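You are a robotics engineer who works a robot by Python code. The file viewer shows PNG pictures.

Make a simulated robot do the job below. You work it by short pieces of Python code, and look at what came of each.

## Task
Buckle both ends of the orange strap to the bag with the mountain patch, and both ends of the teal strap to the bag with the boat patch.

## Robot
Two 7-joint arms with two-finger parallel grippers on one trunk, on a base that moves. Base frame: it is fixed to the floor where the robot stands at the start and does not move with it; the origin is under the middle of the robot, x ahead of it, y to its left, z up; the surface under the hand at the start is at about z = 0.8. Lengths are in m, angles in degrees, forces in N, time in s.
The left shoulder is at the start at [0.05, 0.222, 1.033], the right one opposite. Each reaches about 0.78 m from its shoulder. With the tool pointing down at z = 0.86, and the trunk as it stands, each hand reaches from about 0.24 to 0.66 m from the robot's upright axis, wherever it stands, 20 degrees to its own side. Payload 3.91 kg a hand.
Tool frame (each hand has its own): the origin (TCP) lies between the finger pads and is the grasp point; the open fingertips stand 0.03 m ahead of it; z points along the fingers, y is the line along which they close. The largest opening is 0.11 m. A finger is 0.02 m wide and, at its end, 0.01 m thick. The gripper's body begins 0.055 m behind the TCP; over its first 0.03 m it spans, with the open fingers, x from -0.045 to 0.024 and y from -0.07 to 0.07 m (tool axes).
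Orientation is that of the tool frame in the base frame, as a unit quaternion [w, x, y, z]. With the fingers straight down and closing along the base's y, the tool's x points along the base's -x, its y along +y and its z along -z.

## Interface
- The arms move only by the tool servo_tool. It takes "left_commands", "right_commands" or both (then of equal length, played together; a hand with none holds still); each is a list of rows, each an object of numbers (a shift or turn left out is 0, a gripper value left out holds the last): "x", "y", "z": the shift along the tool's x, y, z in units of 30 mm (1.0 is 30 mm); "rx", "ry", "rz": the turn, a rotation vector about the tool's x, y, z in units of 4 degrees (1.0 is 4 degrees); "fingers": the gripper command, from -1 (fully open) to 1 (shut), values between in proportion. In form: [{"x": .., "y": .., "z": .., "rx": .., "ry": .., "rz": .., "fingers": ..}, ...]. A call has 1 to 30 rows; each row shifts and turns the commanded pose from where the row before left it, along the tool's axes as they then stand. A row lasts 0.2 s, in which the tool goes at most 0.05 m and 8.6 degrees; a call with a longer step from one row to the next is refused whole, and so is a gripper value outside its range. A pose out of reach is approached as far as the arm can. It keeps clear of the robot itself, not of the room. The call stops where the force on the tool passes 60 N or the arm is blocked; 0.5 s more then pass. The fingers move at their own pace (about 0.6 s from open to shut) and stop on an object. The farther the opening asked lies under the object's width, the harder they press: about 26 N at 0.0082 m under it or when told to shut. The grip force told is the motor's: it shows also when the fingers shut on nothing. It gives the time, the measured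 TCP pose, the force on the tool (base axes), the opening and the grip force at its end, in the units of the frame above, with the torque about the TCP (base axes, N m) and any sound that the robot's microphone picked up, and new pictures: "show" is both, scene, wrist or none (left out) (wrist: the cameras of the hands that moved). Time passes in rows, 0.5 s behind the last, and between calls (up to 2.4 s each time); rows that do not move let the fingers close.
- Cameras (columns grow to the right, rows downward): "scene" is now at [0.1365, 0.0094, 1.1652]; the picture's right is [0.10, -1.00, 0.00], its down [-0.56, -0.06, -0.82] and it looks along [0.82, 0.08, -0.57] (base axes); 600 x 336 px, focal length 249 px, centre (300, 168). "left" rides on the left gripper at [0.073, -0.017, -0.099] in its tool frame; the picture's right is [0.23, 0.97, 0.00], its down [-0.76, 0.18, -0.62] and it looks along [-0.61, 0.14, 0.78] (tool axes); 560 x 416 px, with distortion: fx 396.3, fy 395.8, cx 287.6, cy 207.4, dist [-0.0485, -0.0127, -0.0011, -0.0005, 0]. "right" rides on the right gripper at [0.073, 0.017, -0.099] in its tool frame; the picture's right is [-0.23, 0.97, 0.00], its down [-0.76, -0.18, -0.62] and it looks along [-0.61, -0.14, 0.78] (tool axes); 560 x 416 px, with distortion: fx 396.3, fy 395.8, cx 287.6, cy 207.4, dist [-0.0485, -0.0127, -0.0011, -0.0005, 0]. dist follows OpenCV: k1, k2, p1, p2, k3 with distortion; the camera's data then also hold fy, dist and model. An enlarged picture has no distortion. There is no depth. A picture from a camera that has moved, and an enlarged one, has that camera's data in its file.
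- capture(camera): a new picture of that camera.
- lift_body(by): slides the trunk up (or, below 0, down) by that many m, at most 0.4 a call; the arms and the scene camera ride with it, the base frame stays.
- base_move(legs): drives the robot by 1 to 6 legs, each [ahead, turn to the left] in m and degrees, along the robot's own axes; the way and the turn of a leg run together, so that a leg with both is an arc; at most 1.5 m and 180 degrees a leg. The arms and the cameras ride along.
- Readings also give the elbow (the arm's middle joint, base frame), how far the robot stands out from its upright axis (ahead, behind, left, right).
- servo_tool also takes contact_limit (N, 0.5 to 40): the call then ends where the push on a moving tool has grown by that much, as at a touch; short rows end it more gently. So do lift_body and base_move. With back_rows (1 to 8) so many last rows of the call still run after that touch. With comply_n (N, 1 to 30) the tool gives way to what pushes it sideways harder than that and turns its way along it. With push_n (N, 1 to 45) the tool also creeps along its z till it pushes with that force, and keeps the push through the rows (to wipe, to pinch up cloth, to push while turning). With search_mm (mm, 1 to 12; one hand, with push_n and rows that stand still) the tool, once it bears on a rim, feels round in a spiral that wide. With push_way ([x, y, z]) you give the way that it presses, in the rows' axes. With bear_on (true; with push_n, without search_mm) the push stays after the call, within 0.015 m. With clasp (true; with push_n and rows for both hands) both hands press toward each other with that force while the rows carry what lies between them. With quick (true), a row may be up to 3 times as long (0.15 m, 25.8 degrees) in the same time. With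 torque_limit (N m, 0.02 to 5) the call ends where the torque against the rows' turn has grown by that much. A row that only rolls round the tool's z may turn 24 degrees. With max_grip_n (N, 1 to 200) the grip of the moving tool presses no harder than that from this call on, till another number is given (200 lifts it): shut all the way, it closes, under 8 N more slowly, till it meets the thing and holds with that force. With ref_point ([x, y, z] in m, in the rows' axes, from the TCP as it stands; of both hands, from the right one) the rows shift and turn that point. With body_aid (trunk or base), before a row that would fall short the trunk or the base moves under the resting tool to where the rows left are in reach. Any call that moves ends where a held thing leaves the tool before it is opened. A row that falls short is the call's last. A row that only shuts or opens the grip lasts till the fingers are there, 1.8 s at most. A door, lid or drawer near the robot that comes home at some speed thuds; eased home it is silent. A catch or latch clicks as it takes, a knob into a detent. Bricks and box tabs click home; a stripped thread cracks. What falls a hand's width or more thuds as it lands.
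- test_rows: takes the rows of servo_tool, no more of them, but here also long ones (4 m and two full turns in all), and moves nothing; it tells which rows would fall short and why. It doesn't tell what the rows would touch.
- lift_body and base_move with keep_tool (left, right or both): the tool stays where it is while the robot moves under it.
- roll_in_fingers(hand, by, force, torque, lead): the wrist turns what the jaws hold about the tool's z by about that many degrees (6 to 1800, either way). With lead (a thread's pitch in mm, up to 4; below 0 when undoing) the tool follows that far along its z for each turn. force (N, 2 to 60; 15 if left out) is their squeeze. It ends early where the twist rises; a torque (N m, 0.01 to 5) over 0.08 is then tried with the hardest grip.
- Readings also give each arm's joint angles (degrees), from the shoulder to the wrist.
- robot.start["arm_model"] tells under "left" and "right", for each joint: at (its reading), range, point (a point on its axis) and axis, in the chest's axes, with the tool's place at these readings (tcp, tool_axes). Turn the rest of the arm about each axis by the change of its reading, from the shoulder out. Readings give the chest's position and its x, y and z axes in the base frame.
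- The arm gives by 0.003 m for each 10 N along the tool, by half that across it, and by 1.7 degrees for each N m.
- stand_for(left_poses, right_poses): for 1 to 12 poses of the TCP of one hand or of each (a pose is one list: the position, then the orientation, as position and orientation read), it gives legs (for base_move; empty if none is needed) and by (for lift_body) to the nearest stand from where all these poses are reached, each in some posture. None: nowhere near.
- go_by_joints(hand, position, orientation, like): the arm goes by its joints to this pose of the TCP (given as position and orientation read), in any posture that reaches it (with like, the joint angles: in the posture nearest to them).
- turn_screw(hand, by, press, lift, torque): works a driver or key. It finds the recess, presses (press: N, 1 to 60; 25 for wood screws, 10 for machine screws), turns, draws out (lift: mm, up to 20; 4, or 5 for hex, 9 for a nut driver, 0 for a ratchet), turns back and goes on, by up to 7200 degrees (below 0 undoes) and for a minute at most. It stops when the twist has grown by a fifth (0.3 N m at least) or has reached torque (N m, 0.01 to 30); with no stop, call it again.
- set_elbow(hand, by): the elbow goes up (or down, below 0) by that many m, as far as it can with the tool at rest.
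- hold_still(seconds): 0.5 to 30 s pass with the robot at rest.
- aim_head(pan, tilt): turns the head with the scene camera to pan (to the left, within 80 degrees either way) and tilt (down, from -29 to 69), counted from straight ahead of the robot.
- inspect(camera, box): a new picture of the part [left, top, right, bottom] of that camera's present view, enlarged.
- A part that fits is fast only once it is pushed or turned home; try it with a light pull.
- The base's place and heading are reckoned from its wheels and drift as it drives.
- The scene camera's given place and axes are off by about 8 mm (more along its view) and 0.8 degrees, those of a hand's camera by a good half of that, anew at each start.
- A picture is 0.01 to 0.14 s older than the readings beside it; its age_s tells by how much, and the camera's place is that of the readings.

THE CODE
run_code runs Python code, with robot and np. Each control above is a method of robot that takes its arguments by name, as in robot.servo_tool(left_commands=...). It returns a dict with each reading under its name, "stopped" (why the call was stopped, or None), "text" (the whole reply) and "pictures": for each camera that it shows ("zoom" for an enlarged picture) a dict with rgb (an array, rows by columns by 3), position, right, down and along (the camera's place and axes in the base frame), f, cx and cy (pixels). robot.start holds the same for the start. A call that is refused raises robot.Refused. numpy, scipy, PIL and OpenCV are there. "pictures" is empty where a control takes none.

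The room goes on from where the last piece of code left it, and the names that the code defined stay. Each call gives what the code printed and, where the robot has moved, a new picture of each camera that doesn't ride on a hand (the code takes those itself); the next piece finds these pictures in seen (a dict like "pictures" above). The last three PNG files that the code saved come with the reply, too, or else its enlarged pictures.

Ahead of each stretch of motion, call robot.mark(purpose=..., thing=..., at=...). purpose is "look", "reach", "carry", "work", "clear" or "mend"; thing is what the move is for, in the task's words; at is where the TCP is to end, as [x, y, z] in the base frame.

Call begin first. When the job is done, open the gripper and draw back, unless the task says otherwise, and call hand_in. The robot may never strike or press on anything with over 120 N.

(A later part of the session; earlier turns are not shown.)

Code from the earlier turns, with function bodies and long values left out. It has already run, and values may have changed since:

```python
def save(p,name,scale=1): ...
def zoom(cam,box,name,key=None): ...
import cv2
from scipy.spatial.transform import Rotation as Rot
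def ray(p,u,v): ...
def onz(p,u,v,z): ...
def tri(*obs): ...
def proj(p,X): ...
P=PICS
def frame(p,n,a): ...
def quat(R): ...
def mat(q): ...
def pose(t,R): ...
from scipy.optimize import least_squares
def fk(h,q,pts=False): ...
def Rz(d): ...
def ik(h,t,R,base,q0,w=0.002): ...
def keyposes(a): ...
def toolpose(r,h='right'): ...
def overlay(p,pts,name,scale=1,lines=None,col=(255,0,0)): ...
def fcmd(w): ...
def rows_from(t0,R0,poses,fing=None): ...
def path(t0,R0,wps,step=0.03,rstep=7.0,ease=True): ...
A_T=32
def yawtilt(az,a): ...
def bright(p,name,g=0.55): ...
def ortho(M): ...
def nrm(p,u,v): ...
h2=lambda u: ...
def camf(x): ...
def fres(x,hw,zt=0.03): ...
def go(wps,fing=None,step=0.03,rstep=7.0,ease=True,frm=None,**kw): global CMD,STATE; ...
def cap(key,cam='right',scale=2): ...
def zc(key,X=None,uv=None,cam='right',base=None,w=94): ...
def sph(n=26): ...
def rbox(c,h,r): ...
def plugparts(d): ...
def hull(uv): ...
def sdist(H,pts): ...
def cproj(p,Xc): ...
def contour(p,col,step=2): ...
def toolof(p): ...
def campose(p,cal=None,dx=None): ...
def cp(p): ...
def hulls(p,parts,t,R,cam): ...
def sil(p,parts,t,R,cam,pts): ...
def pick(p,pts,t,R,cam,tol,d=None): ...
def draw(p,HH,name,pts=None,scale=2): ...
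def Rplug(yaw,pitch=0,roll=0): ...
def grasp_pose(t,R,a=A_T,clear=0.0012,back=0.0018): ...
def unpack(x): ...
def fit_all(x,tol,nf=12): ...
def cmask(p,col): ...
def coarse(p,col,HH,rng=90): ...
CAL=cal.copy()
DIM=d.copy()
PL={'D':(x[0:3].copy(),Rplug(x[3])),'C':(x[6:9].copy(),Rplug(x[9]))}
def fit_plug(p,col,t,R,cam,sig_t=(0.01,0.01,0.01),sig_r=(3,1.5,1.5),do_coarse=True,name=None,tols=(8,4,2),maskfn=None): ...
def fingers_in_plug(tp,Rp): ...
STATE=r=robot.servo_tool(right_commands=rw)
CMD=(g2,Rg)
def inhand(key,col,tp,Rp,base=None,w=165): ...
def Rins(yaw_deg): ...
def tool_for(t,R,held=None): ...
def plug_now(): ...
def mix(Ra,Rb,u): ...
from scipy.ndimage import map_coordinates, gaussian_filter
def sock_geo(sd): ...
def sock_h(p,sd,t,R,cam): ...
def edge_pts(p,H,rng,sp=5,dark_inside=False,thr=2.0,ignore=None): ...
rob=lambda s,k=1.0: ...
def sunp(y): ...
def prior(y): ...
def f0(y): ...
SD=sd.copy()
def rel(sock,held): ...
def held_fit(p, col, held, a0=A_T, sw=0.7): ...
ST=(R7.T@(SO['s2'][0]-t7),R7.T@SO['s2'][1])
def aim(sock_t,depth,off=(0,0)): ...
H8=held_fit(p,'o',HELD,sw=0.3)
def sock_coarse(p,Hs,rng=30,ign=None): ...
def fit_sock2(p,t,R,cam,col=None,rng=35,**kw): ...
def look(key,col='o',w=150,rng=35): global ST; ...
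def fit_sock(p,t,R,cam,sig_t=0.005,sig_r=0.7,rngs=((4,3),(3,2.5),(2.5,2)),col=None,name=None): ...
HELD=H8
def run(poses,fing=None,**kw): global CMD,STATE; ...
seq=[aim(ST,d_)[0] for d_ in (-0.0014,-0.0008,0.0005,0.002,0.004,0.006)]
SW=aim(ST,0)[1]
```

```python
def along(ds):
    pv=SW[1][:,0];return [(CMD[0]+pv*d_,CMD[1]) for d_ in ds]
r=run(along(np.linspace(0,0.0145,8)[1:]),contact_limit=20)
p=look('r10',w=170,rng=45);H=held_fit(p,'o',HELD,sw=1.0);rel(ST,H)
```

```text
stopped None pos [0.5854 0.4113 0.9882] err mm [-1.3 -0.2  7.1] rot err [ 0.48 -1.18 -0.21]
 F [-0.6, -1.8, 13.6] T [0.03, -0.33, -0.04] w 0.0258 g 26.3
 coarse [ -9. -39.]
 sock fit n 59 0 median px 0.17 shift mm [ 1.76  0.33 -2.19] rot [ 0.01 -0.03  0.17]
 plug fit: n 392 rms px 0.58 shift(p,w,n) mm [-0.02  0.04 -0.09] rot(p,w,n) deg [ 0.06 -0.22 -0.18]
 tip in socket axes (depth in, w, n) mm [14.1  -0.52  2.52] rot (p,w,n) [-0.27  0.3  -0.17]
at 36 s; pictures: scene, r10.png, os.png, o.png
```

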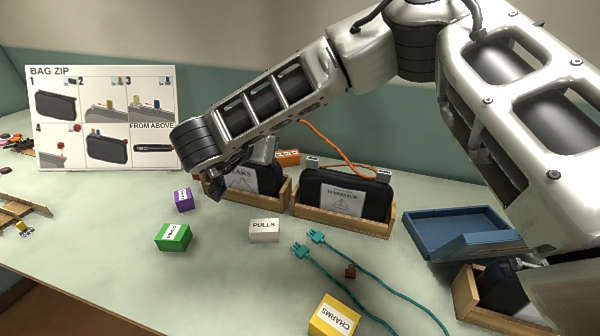

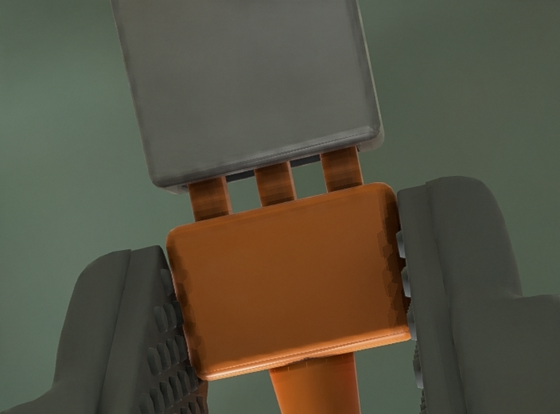

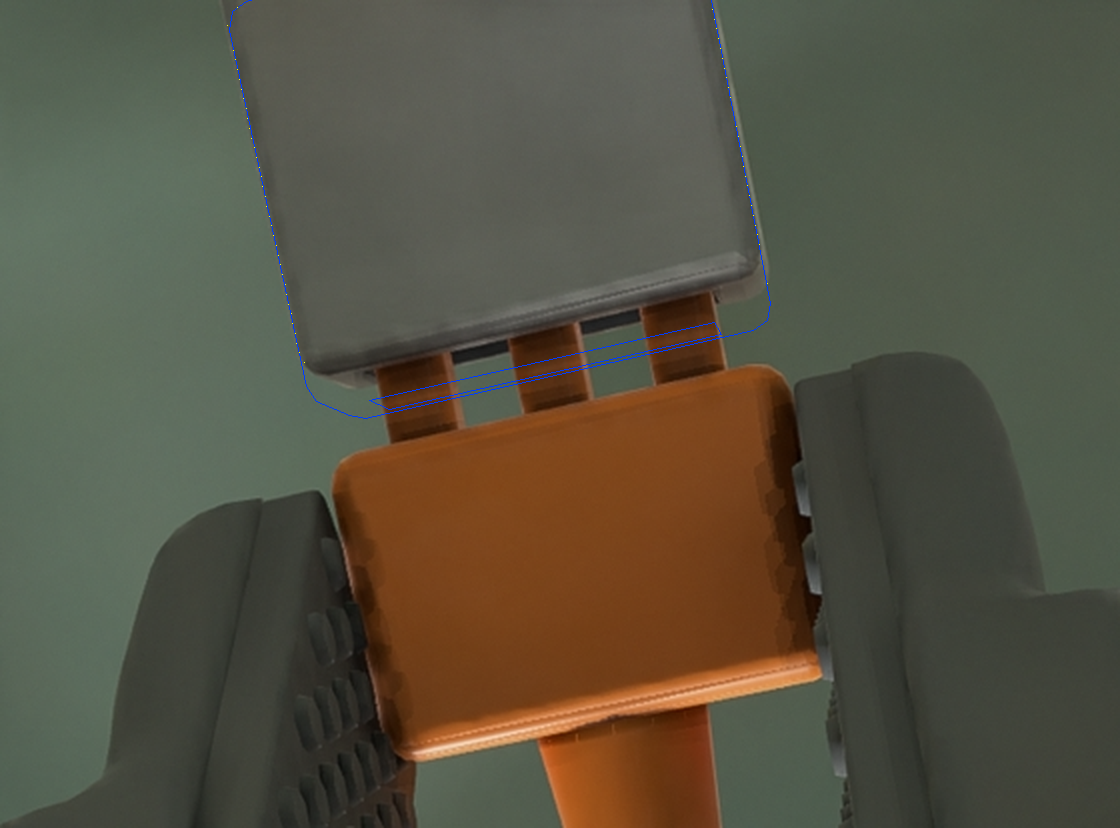

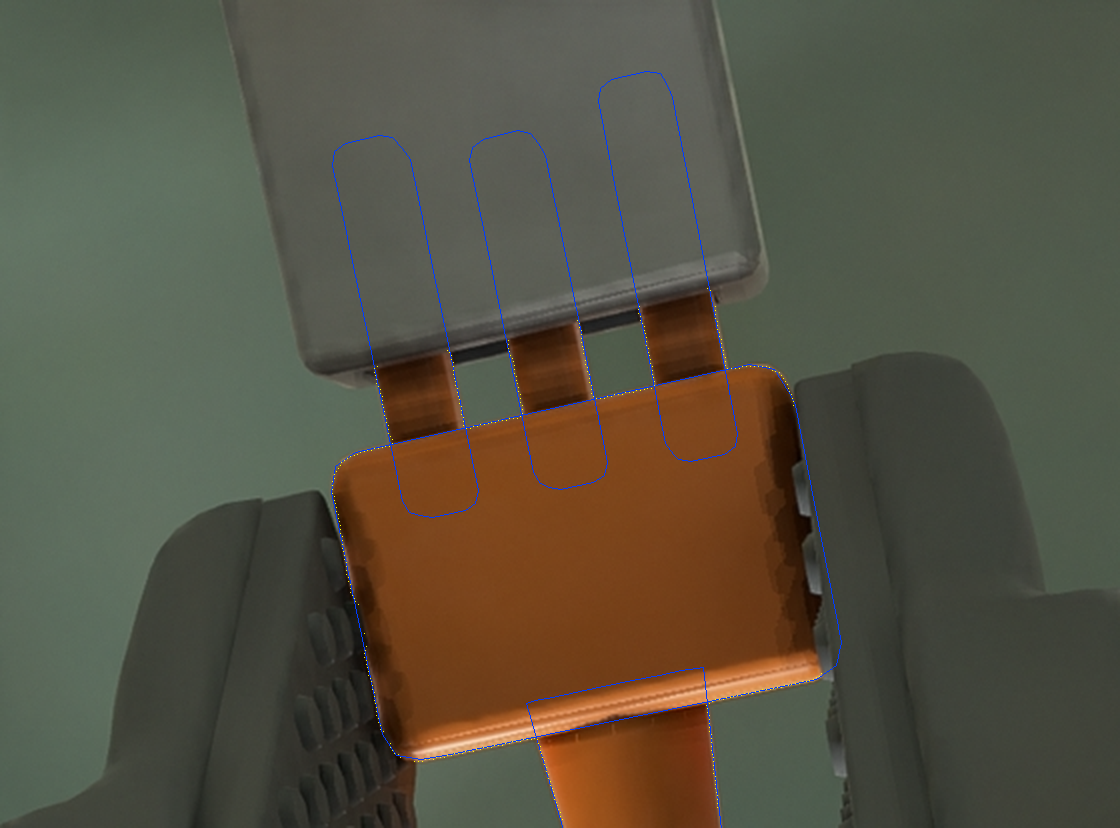

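```python
def push_seq(dist,n,rotv=(0,0,0),lat=(0,0,0)):
    pv=SW[1][:,0];piv=CMD[0]+CMD[1]@HELD[0];o=[]
    for u in np.linspace(0,1,n+1)[1:]:
        Q=Rot.from_rotvec(np.radians(rotv)*u).as_matrix()
        o.append((piv+Q@(CMD[0]-piv)+pv*dist*u+np.array(lat)*u,Q@CMD[1]))
    return o
r=run(push_seq(0.009,6,(-0.5,1.3,0.2)),contact_limit=14)
p=zc('r11',uv=(275,110),w=170);H=held_fit(p,'o',HELD,sw=1.0)
```

```text
stopped None pos [0.5882 0.4122 0.9843] err mm [ 0.8  0.6 11.5] rot err [ 0.66 -1.47 -0.17]
 F [-0.4, -1.7, 18.8] T [0.06, -0.48, -0.07] w 0.0258 g 26.0
  ['heard: snap']
 plug fit: n 250 rms px 0.54 shift(p,w,n) mm [ 0.03  0.08 -0.27] rot(p,w,n) deg [ 0.03  0.26 -0.1 ]
at 37 s; pictures: scene, r11.png, o.png
```

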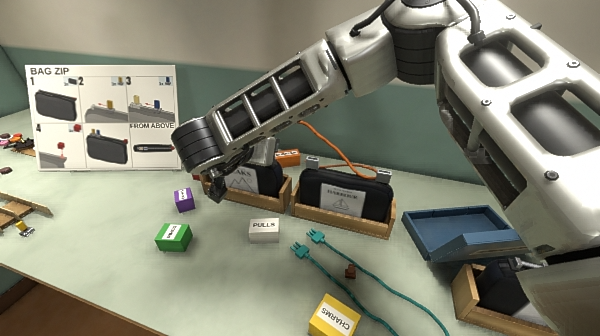

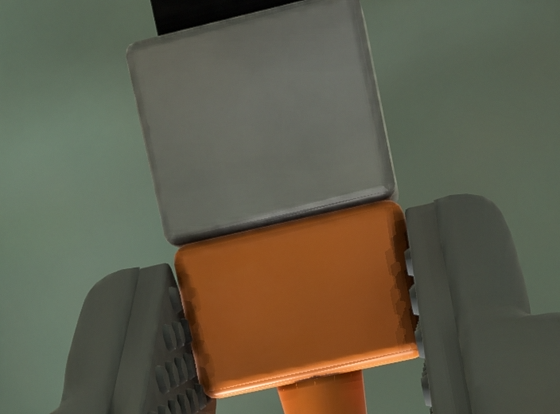

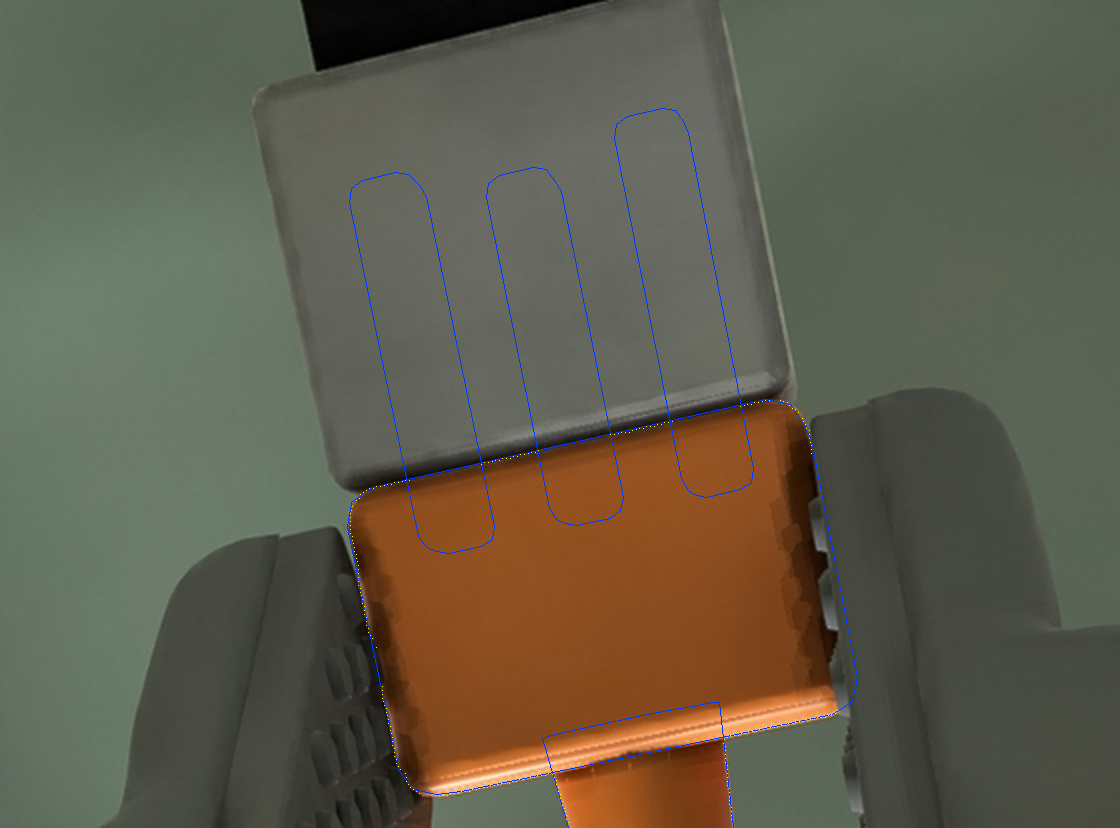

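```python
r=run(push_seq(-0.0135,4,(0.5,-1.3,-0.2)))
p=zc('r12',uv=(275,110),w=170)
zc('S12',uv=(330,165),cam='scene',w=200)
```

```text
stopped None pos [0.5879 0.412  0.9854] err mm [ 1.3  0.5 -0.2] rot err [-0.23  0.32 -0.04]
 F [-0.2, -1.0, -1.4] T [-0.06, 0.03, 0.0] w 0.0258 g 26.1
at 39 s; pictures: scene, r12.png, S12.png
```

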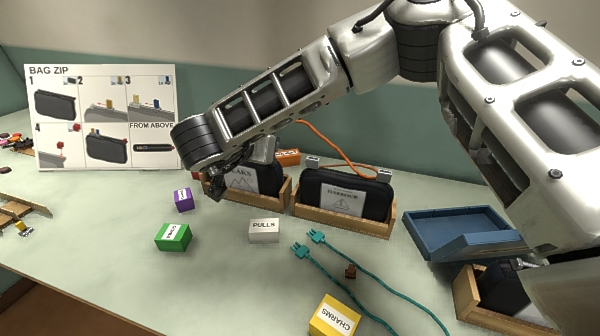

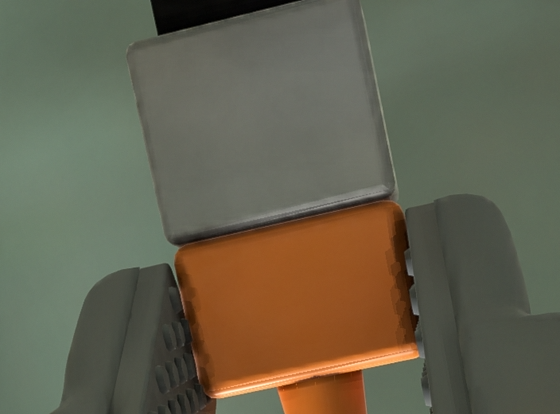

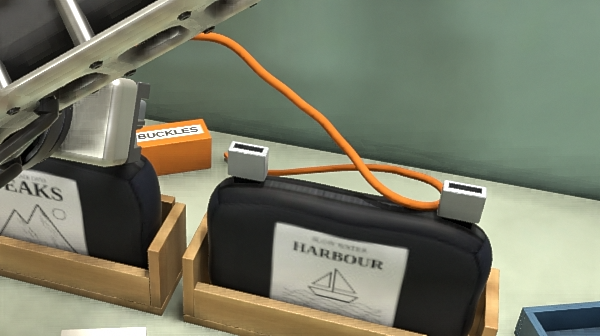

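```python
robot.mark(purpose='clear',thing='orange strap, first end',at=[float(v) for v in CMD[0]-0.05*CMD[1][:,2]])
r=run([(CMD[0]+[0.001,0.0003,-0.0008],CMD[1])]*2,fing=[fcmd(0.04),fcmd(0.05)])
W1=(np.array([0.585,0.35,1.135]),yawtilt(180,0))
wps=[(CMD[0]-0.045*CMD[1][:,2]+[0,0,0.005],CMD[1]),(np.array([0.545,0.385,1.10]),mix(CMD[1],W1[1],0.45)),W1]
print(robot.test_rows(right_commands=rows_from(*CMD,path(*CMD,wps)))['text'])
robot.mark(purpose='reach',thing='orange strap, second end',at=[float(v) for v in W1[0]])
r=go(wps,fing=(fcmd(0.05),fcmd(0.09)))
cap('r13');zc('S13',uv=(320,165),cam='scene',w=200)
```

```text
stopped None pos [0.5895 0.4127 0.9851] err mm [1.9 0.9 0.3] rot err [-0.01 -0.03  0.07]
 F [-0.5, 0.0, 0.3] T [0.01, -0.02, 0.01] w 0.0503 g 0.0
every row is in reach
rows 12 stopped None pos [0.5849 0.3503 1.1358] err mm [-0.1  0.3  0.8] rot err [ 0.11 -0.    0.  ]
 F [0.0, -0.3, -0.1] T [0.01, -0.01, 0.01] w 0.0904 g 0.1 q [120.8, 33.5, -98.0, 70.8, -68.6, 107.1, -91.2] elbow [0.5607, 0.0764, 1.2345] chest [0.1009, 0.1054, 1.1022]
at 42 s; pictures: scene, r13.png, S13.png
```

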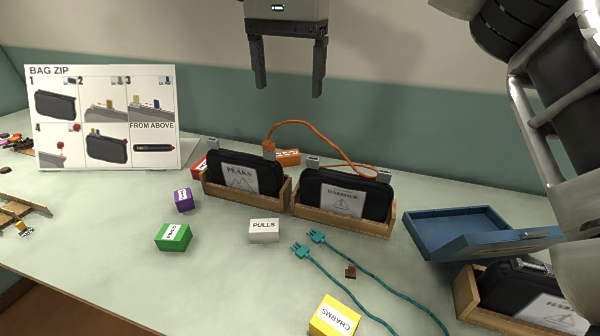

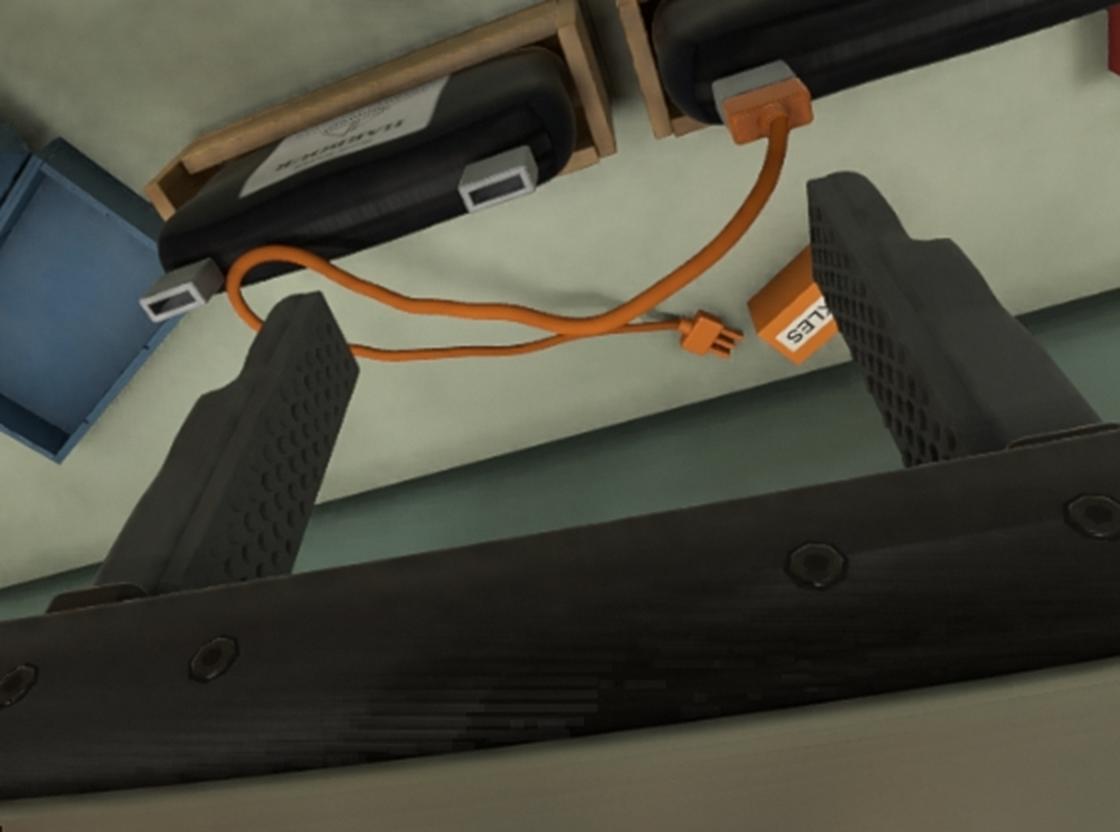

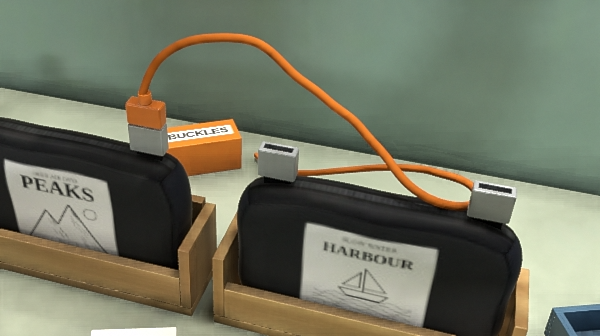

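```python
p=zc('r13_C',uv=(368,162),w=110)
q=cp(P['r13']);c0=onz(q,703/2,334/2,0.811);tip=onz(q,732/2,348/2,0.807);print(c0,tip,np.degrees(np.arctan2(*(tip-c0)[[1,0]])))
yaw=np.arctan2(*(tip-c0)[[1,0]]);Rp=Rplug(yaw);t_=np.r_[c0[:2],0.8053]+0.009*Rp[:,0]
tC,RC=fit_plug(p,'o',t_,Rp,campose(p),sig_t=(0.01,0.01,0.0005),sig_r=(15,4,4),tols=(14,8,4,2),name='o.png');print(tC,np.degrees(Rot.from_matrix(RC).as_euler('ZYX')))
# cord centre line in the hand picture and the scene picture
h=[(780,118),(772,165),(745,218),(700,265),(650,300),(600,325),(550,322),(490,308),(420,306),(370,292),(320,265),(275,252),(240,268),(234,295),(255,323)]
sc=[(143,95),(150,66),(175,45),(215,35),(255,40),(290,67),(330,100),(365,133),(395,168),(420,192),(450,206),(470,204)]
def dens(L,n=12):
    L=np.array(L,float);return np.vstack([np.linspace(a,b,n,endpoint=False) for a,b in zip(L[:-1],L[1:])])
for u,v in h[:13]:
    best=min(((tri((q,u/2,v/2),(P['S13'],*s_))) for s_ in dens(sc)),key=lambda z:z[1][0]);print((u,v),best)
print('table part',[onz(q,u/2,v/2,0.803) for u,v in [(355,351),(450,353),(540,345),(620,328),(680,326)]])
print('box',[onz(q,u/2,v/2,z) for u,v,z in [(748,302,0.8),(808,250,0.8),(757,333,0.83),(795,363,0.83)]])
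print('old box',[onz(cp(P['r2']),u/2,v/2,z) for u,v,z in [(797,397,0.8),(893,322,0.8),(810,425,0.83),(846,458,0.83)]])
print('table back',[onz(q,u/2,v/2,0.8) for u,v in [(330,500),(800,362)]])
```

```text
[0.8018 0.3868 0.811 ] [0.8198 0.4041 0.807 ] 43.7146459123891
 plug fit: n 350 rms px 0.43 shift(p,w,n) mm [ 1.1  -1.33 -0.23] rot(p,w,n) deg [-0.5   0.67  7.62]
[0.81   0.3928 0.8051] [51.3316  0.7005 -0.4556]
(780, 118) (array([0.6144, 0.4169, 0.9693]), [0.0, 0.0])
(772, 165) (array([0.6193, 0.4087, 0.9943]), [0.0, 0.0])
(745, 218) (array([0.6299, 0.3972, 1.005 ]), [0.0001, 0.0001])
(700, 265) (array([0.6416, 0.3804, 1.0084]), [0.0005, 0.0005])
(650, 300) (array([0.6499, 0.3631, 1.0086]), [0.0004, 0.0004])
(600, 325) (array([0.6613, 0.3438, 0.9997]), [0.0001, 0.0001])
(550, 322) (array([0.664 , 0.3247, 0.9864]), [0.0001, 0.0001])
(490, 308) (array([0.6585, 0.3024, 0.9765]), [0.0002, 0.0002])
(420, 306) (array([0.6762, 0.2604, 0.9298]), [0.0001, 0.0001])
(370, 292) (array([0.6796, 0.2283, 0.8987]), [0.0001, 0.0001])
(320, 265) (array([0.6533, 0.2181, 0.9136]), [0.0003, 0.0003])
(275, 252) (array([0.6398, 0.2043, 0.9201]), [0.0002, 0.0002])
(240, 268) (array([0.6427, 0.1859, 0.9211]), [0.0002, 0.0002])
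table part [array([0.766, 0.162, 0.803]), array([0.7824, 0.2225, 0.803 ]), array([0.7904, 0.2819, 0.803 ]), array([0.7899, 0.3355, 0.803 ]), array([0.7976, 0.3735, 0.803 ])]
box [array([0.7918, 0.4186, 0.8   ]), array([0.7636, 0.4582, 0.8   ]), array([0.7959, 0.4183, 0.83  ]), array([0.8242, 0.4397, 0.83  ])]
old box [array([0.7963, 0.4181, 0.8   ]), array([0.75  , 0.4756, 0.8   ]), array([0.7976, 0.4195, 0.83  ]), array([0.8264, 0.4425, 0.83  ])]
table back [array([0.893 , 0.0856, 0.8   ]), array([0.8471, 0.4484, 0.8   ])]
at 42 s; pictures: r13_C.png, o.png
```

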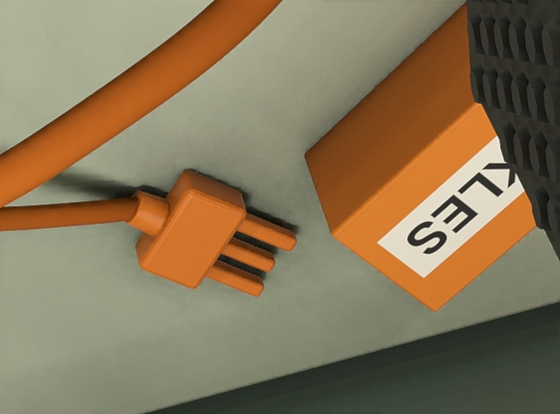

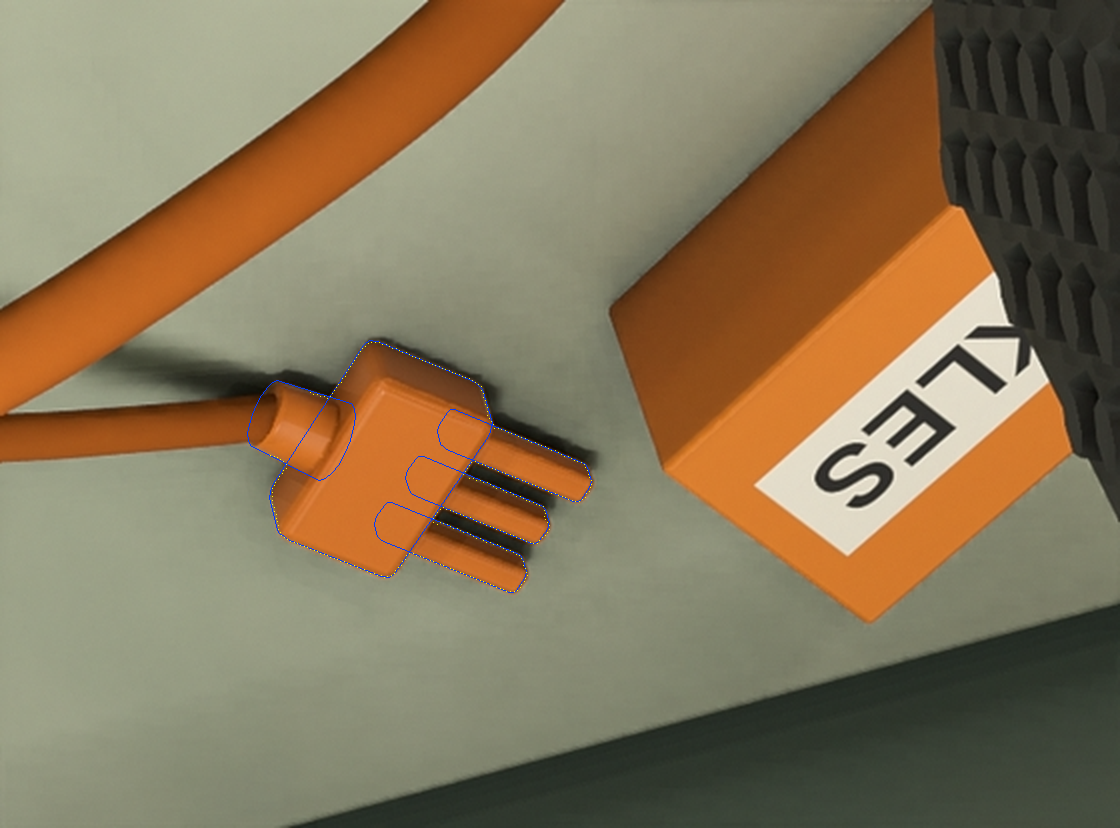

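```python
PL['C']=(tC,Rplug(np.radians(51.3)))
g,Rg=grasp_pose(*PL['C'],clear=0.0009);print(g)
wps=[(np.array([0.70,0.35,1.105]),yawtilt(125,10)),(np.array([0.775,0.36,1.01]),yawtilt(72,22)),(g+[0,0,0.07],Rg)]
ps=path(*CMD,wps+[(g,Rg)]);tr=robot.test_rows(right_commands=rows_from(*CMD,ps));print(len(ps),tr['text'])
q=np.array(STATE['right_joint angles']);base=(0.101,0.1057,50.0,1.1035)
for t,R in ps[1::2]:
    q,e,J=ik('right',t,R,base,q);print(t,np.round(q),round(e,3),'el',J[3],'wr',J[5])
```

```text
[0.7938 0.3727 0.8307]
23 every row is in reach
[0.6079 0.3499 1.1304] [120.  34. -99.  66. -68. 106. -86.] 0.0 el [0.5629 0.0773 1.2293] wr [0.6134 0.3466 1.3203]
[0.6378 0.3499 1.1239] [ 118.   34. -100.   59.  -68.  105.  -79.] 0.0 el [0.5649 0.0799 1.2234] wr [0.6499 0.3408 1.3133]
[0.6665 0.3499 1.1165] [ 117.   33. -101.   52.  -68.  104.  -72.] 0.0 el [0.5662 0.0847 1.2172] wr [0.6833 0.3335 1.3051]
[0.6931 0.35   1.1078] [ 115.   33. -102.   45.  -68.  102.  -64.] 0.0 el [0.567  0.0904 1.2107] wr [0.712  0.3253 1.2952]
[0.7169 0.3502 1.0969] [ 113.   32. -103.   40.  -67.   99.  -56.] 0.0 el [0.5684 0.0945 1.2036] wr [0.7345 0.3168 1.2831]
[0.738  0.3512 1.0811] [ 112.   33. -103.   39.  -67.   95.  -46.] 0.0 el [0.5724 0.0919 1.1949] wr [0.7501 0.3082 1.2658]
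[0.7563 0.3538 1.0565] [ 110.   37. -104.   43.  -68.   87.  -33.] 0.0 el [0.58   0.0787 1.1835] wr [0.7573 0.2999 1.2387]
[0.7722 0.3587 1.019 ] [ 107.   41. -106.   51.  -71.   75.  -17.] 0.0 el [0.5888 0.0586 1.1682] wr [0.7547 0.2932 1.1965]
[0.7855 0.3663 0.9662] [ 103.   45. -109.   60.  -79.   59.    3.] 0.0 el [0.5952 0.043  1.1486] wr [0.7424 0.2911 1.1352]
[0.7935 0.3724 0.9051] [  98.   45. -113.   63.  -87.   47.   19.] 0.0 el [0.5975 0.045  1.126 ] wr [0.7312 0.2939 1.0665]
[0.7943 0.373  0.8454] [  91.   43. -114.   60.  -88.   40.   20.] 0.0 el [0.5965 0.0563 1.099 ] wr [0.7309 0.2944 1.0064]
at 42 s; pictures: scene
```

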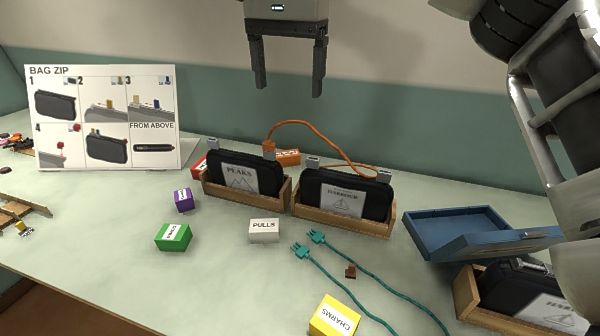

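```python
robot.mark(purpose='reach',thing='orange strap, second end',at=[float(v) for v in g])
r=go(wps,fing=(fcmd(0.09),fcmd(0.044)))
cap('r14');p=zc('r14_C',X=tC-0.003*RC[:,0],base='r14',w=130)
def plug_here(p,col,t,R,sig_z=0.0006,**kw):
    t1,R1=fit_plug(p,col,t,R,campose(p),sig_t=(0.01,0.01,sig_z),sig_r=(8,0.7,0.7),name='o.png',**kw);e=np.degrees(Rot.from_matrix(R1).as_euler('ZYX'));print(t1,e);return t1,Rplug(np.radians(e[0]))
PL['C']=plug_here(p,'o',*PL['C'])
```

```text
rows 21 stopped None pos [0.7937 0.3722 0.9012] err mm [-0.1 -0.5  0.5] rot err [-0.17 -0.09 -0.35]
 F [-0.1, 0.0, 0.8] T [0.05, -0.01, 0.02] w 0.044 g 0.0 q [98.5, 44.4, -115.3, 63.1, -86.2, 45.3, 19.9] elbow [0.5982, 0.0461, 1.1294] chest [0.1008, 0.1055, 1.1025]
 plug fit: n 786 rms px 0.49 shift(p,w,n) mm [ 1.08 -1.13  0.01] rot(p,w,n) deg [ 0.55 -0.09  0.4 ]
[0.8115 0.393  0.8051] [51.7041 -0.0943  0.5545]
at 47 s; pictures: scene, r14.png, r14_C.png, o.png
```

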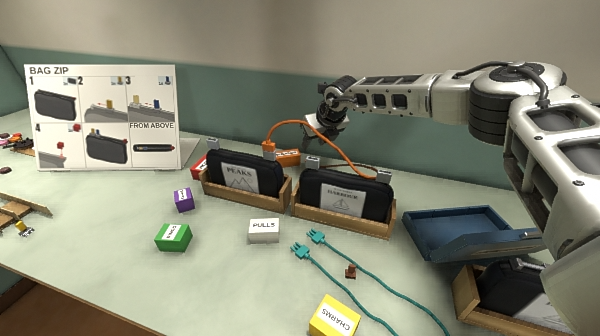

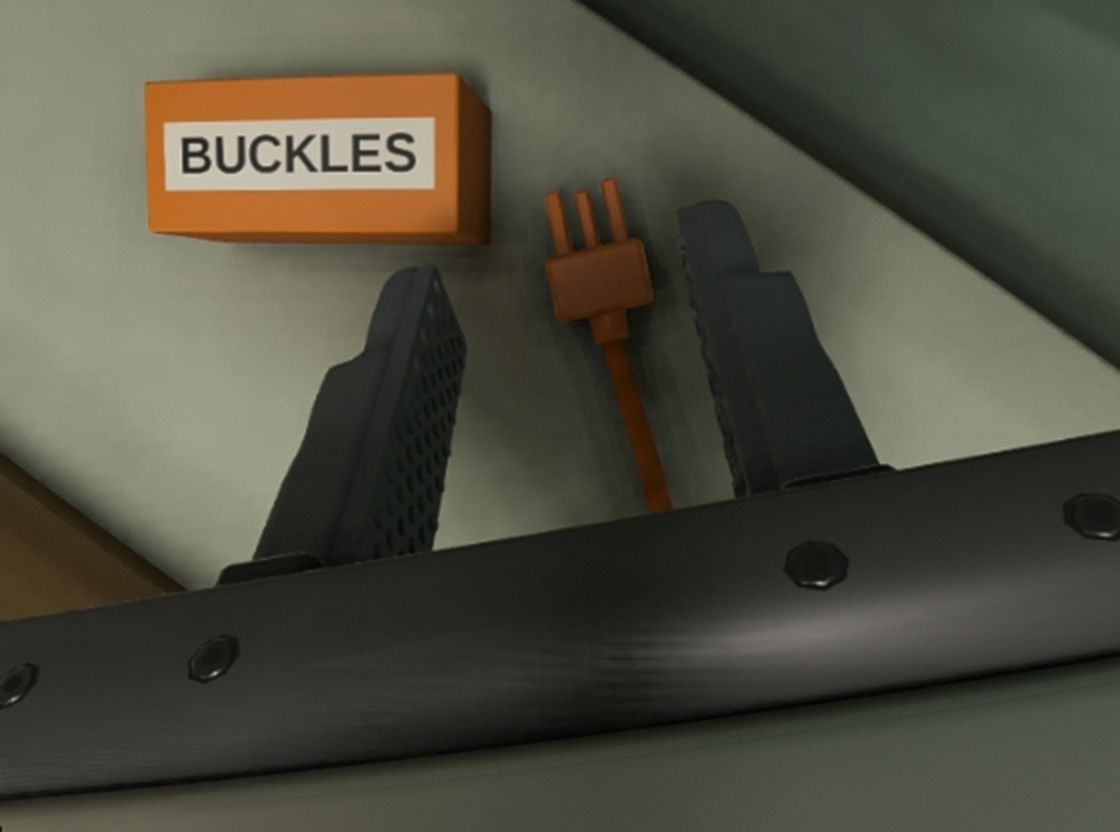

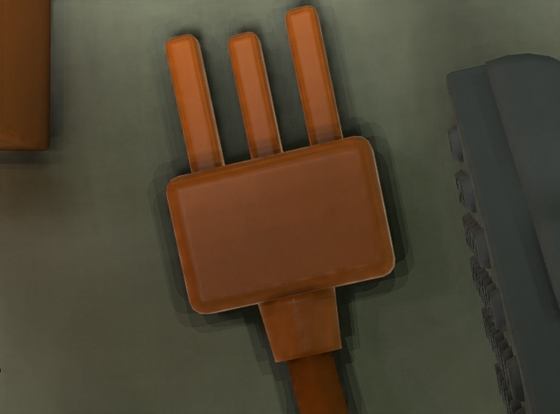

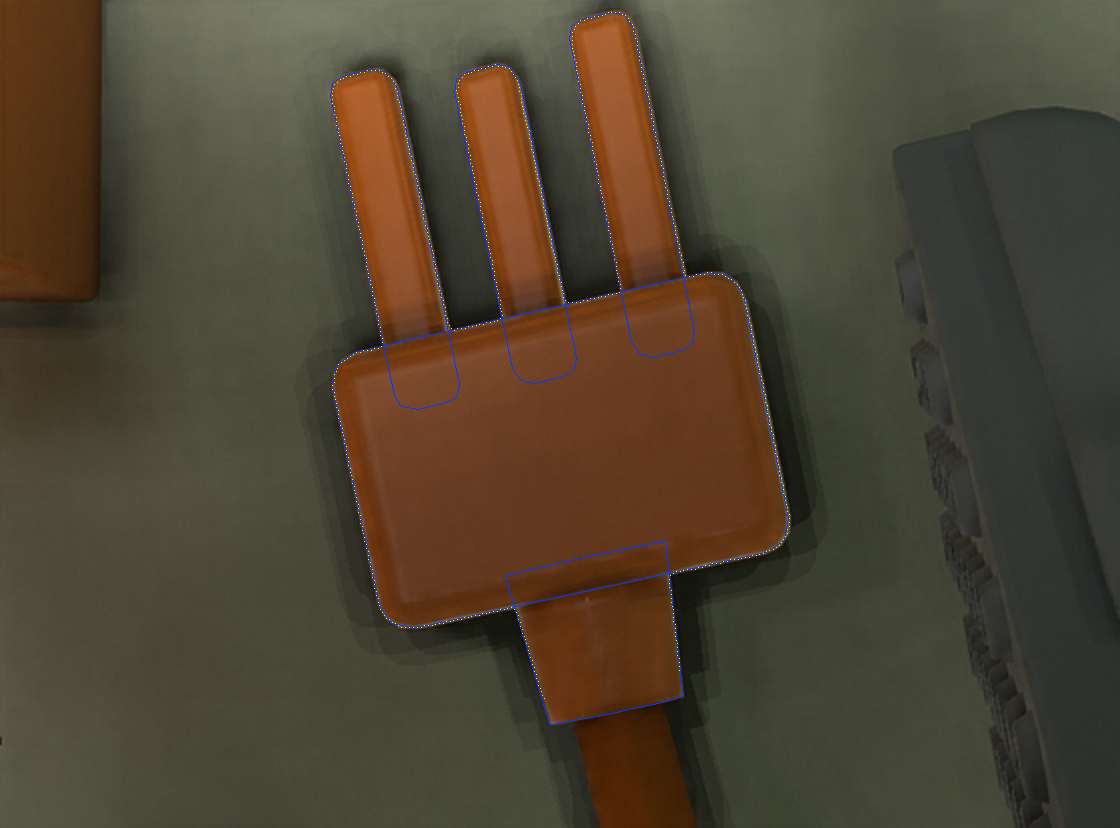

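```python
def descend(key,pl,col,a=A_T,w0=0.044,w1=0.035):
    g,Rg=grasp_pose(*pl,a=a,clear=0.0011)
    r=go([(g,Rg)],fing=(fcmd(w0),fcmd(w1)),step=0.018)
    tp,Rp=Rg.T@(pl[0]-g),Rg.T@pl[1];c=camf(CAL);Xc=(tp-c[0])@c[1]
    p=zc(key,uv=(396.3*Xc[0]/Xc[2]+287.6,395.8*Xc[1]/Xc[2]+207.4),w=165)
    tp,Rp=fit_plug(p,col,tp,Rp,c,name='o.png',sig_r=(5,0.7,0.7));fingers_in_plug(tp,Rp);return tp,Rp
tp,Rp=descend('r15',PL['C'],'o');cap('r15f')
```

```text
rows 5 stopped None pos [0.7959 0.3718 0.8316] err mm [ 0.4 -0.9  0.6] rot err [-0.19 -0.02 -0.37]
 F [0.3, 0.3, -0.4] T [0.02, -0.03, -0.03] w 0.0362 g 0.1 q [90.9, 41.6, -117.5, 58.1, -84.8, 37.1, 18.4] elbow [0.5964, 0.0606, 1.0963] chest [0.1008, 0.1054, 1.1006]
 plug fit: n 881 rms px 0.54 shift(p,w,n) mm [ 1.27  0.83 -0.25] rot(p,w,n) deg [ 0.95 -0.3   0.02]
   front corner [-3.04 -0.73  5.79]
   low corner [-19.37  -0.89  -4.29]
at 49 s; pictures: scene, r15.png, o.png, r15f.png
```

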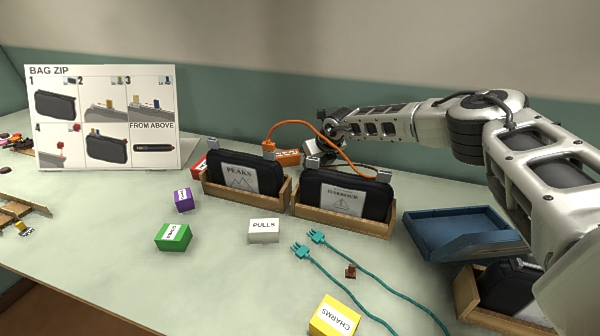

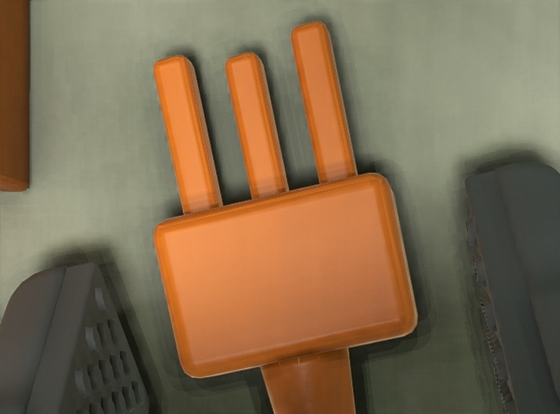

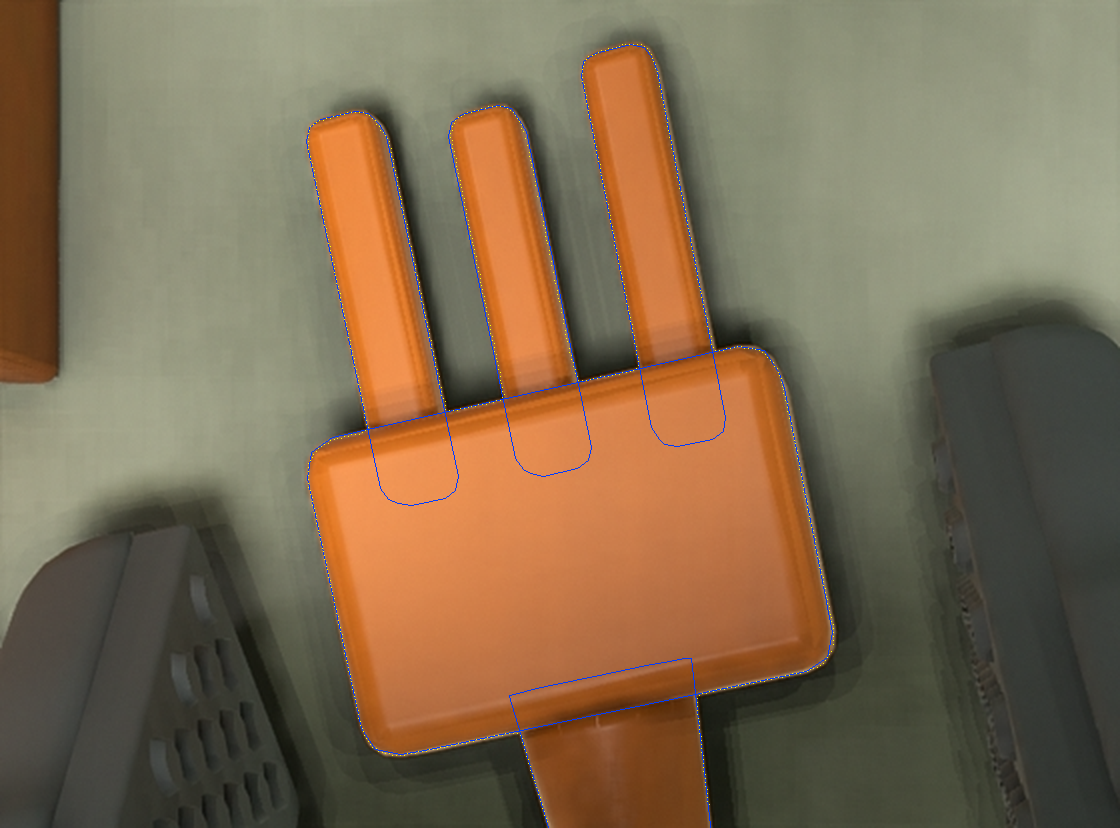

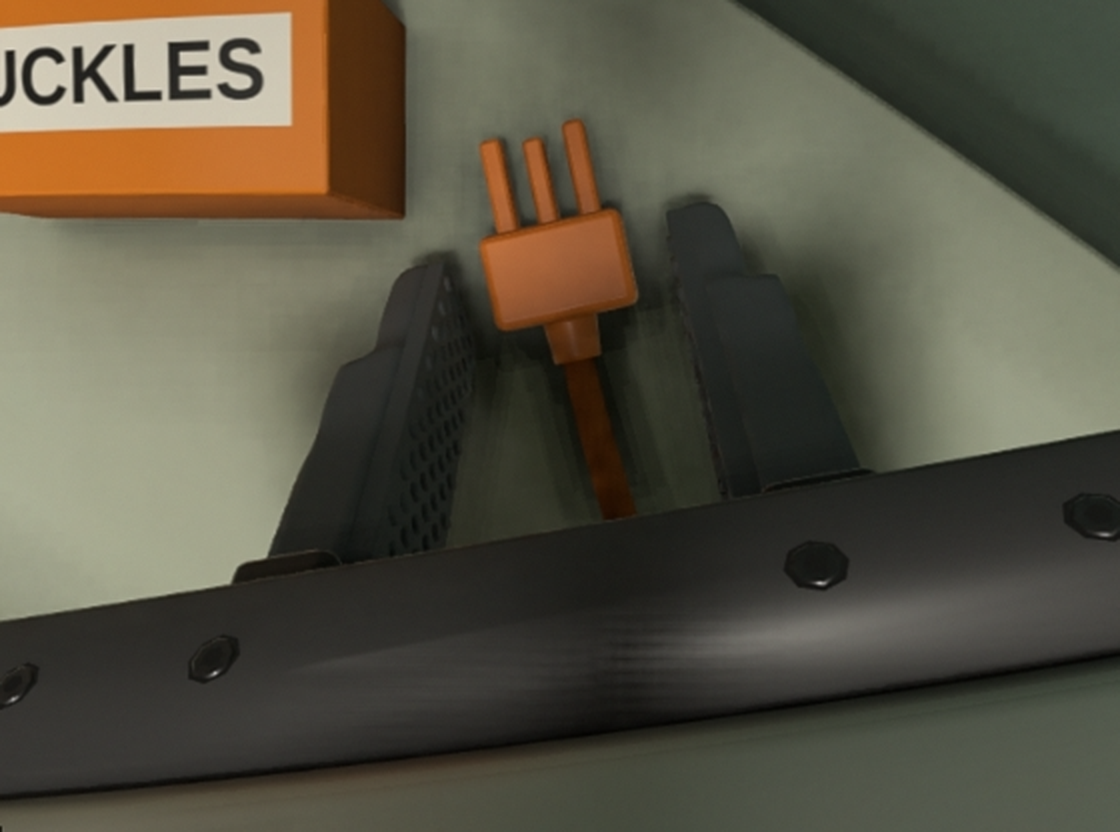

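```python
def close_on(tp,Rp,col,key,a=A_T):
    global CMD
    low=Rp.T@(np.array([-0.0096,0,0.03])-tp);fr=Rp.T@(np.array([0.0096,0,0.03])-tp)
    d=np.array([-0.0018-fr[0],-(low[1]+fr[1])/2,-0.0047-low[2]])
    g2=CMD[0]+CMD[1]@Rp@d
    r=run([(g2,CMD[1])]*2,fing=[fcmd(0.030),1.0])
    c=camf(CAL);Xc=(tp-c[0])@c[1]
    p=zc(key,uv=(396.3*Xc[0]/Xc[2]+287.6,395.8*Xc[1]/Xc[2]+207.4),w=165)
    H=held_fit(p,col,(tp-Rp@d,Rp),a0=a,sw=0.3);fingers_in_plug(*H);return H
HELD=close_on(tp,Rp,'o','r16')
p=zc('S16',uv=(263,152),cam='scene',w=120)
```

```text
stopped None pos [0.7957 0.3745 0.8312] err mm [0.  0.3 0.6] rot err [-0.19 -0.02 -0.37]
 F [-1.4, -0.1, -0.1] T [0.0, -0.01, -0.03] w 0.0262 g 26.5
 plug fit: n 794 rms px 0.56 shift(p,w,n) mm [ 0.72  0.15 -0.65] rot(p,w,n) deg [ 0.23 -0.21 -0.03]
   front corner [-2.52 -0.13  6.04]
   low corner [-18.84  -0.18  -4.08]
at 49 s; pictures: scene, r16.png, o.png, S16.png
```

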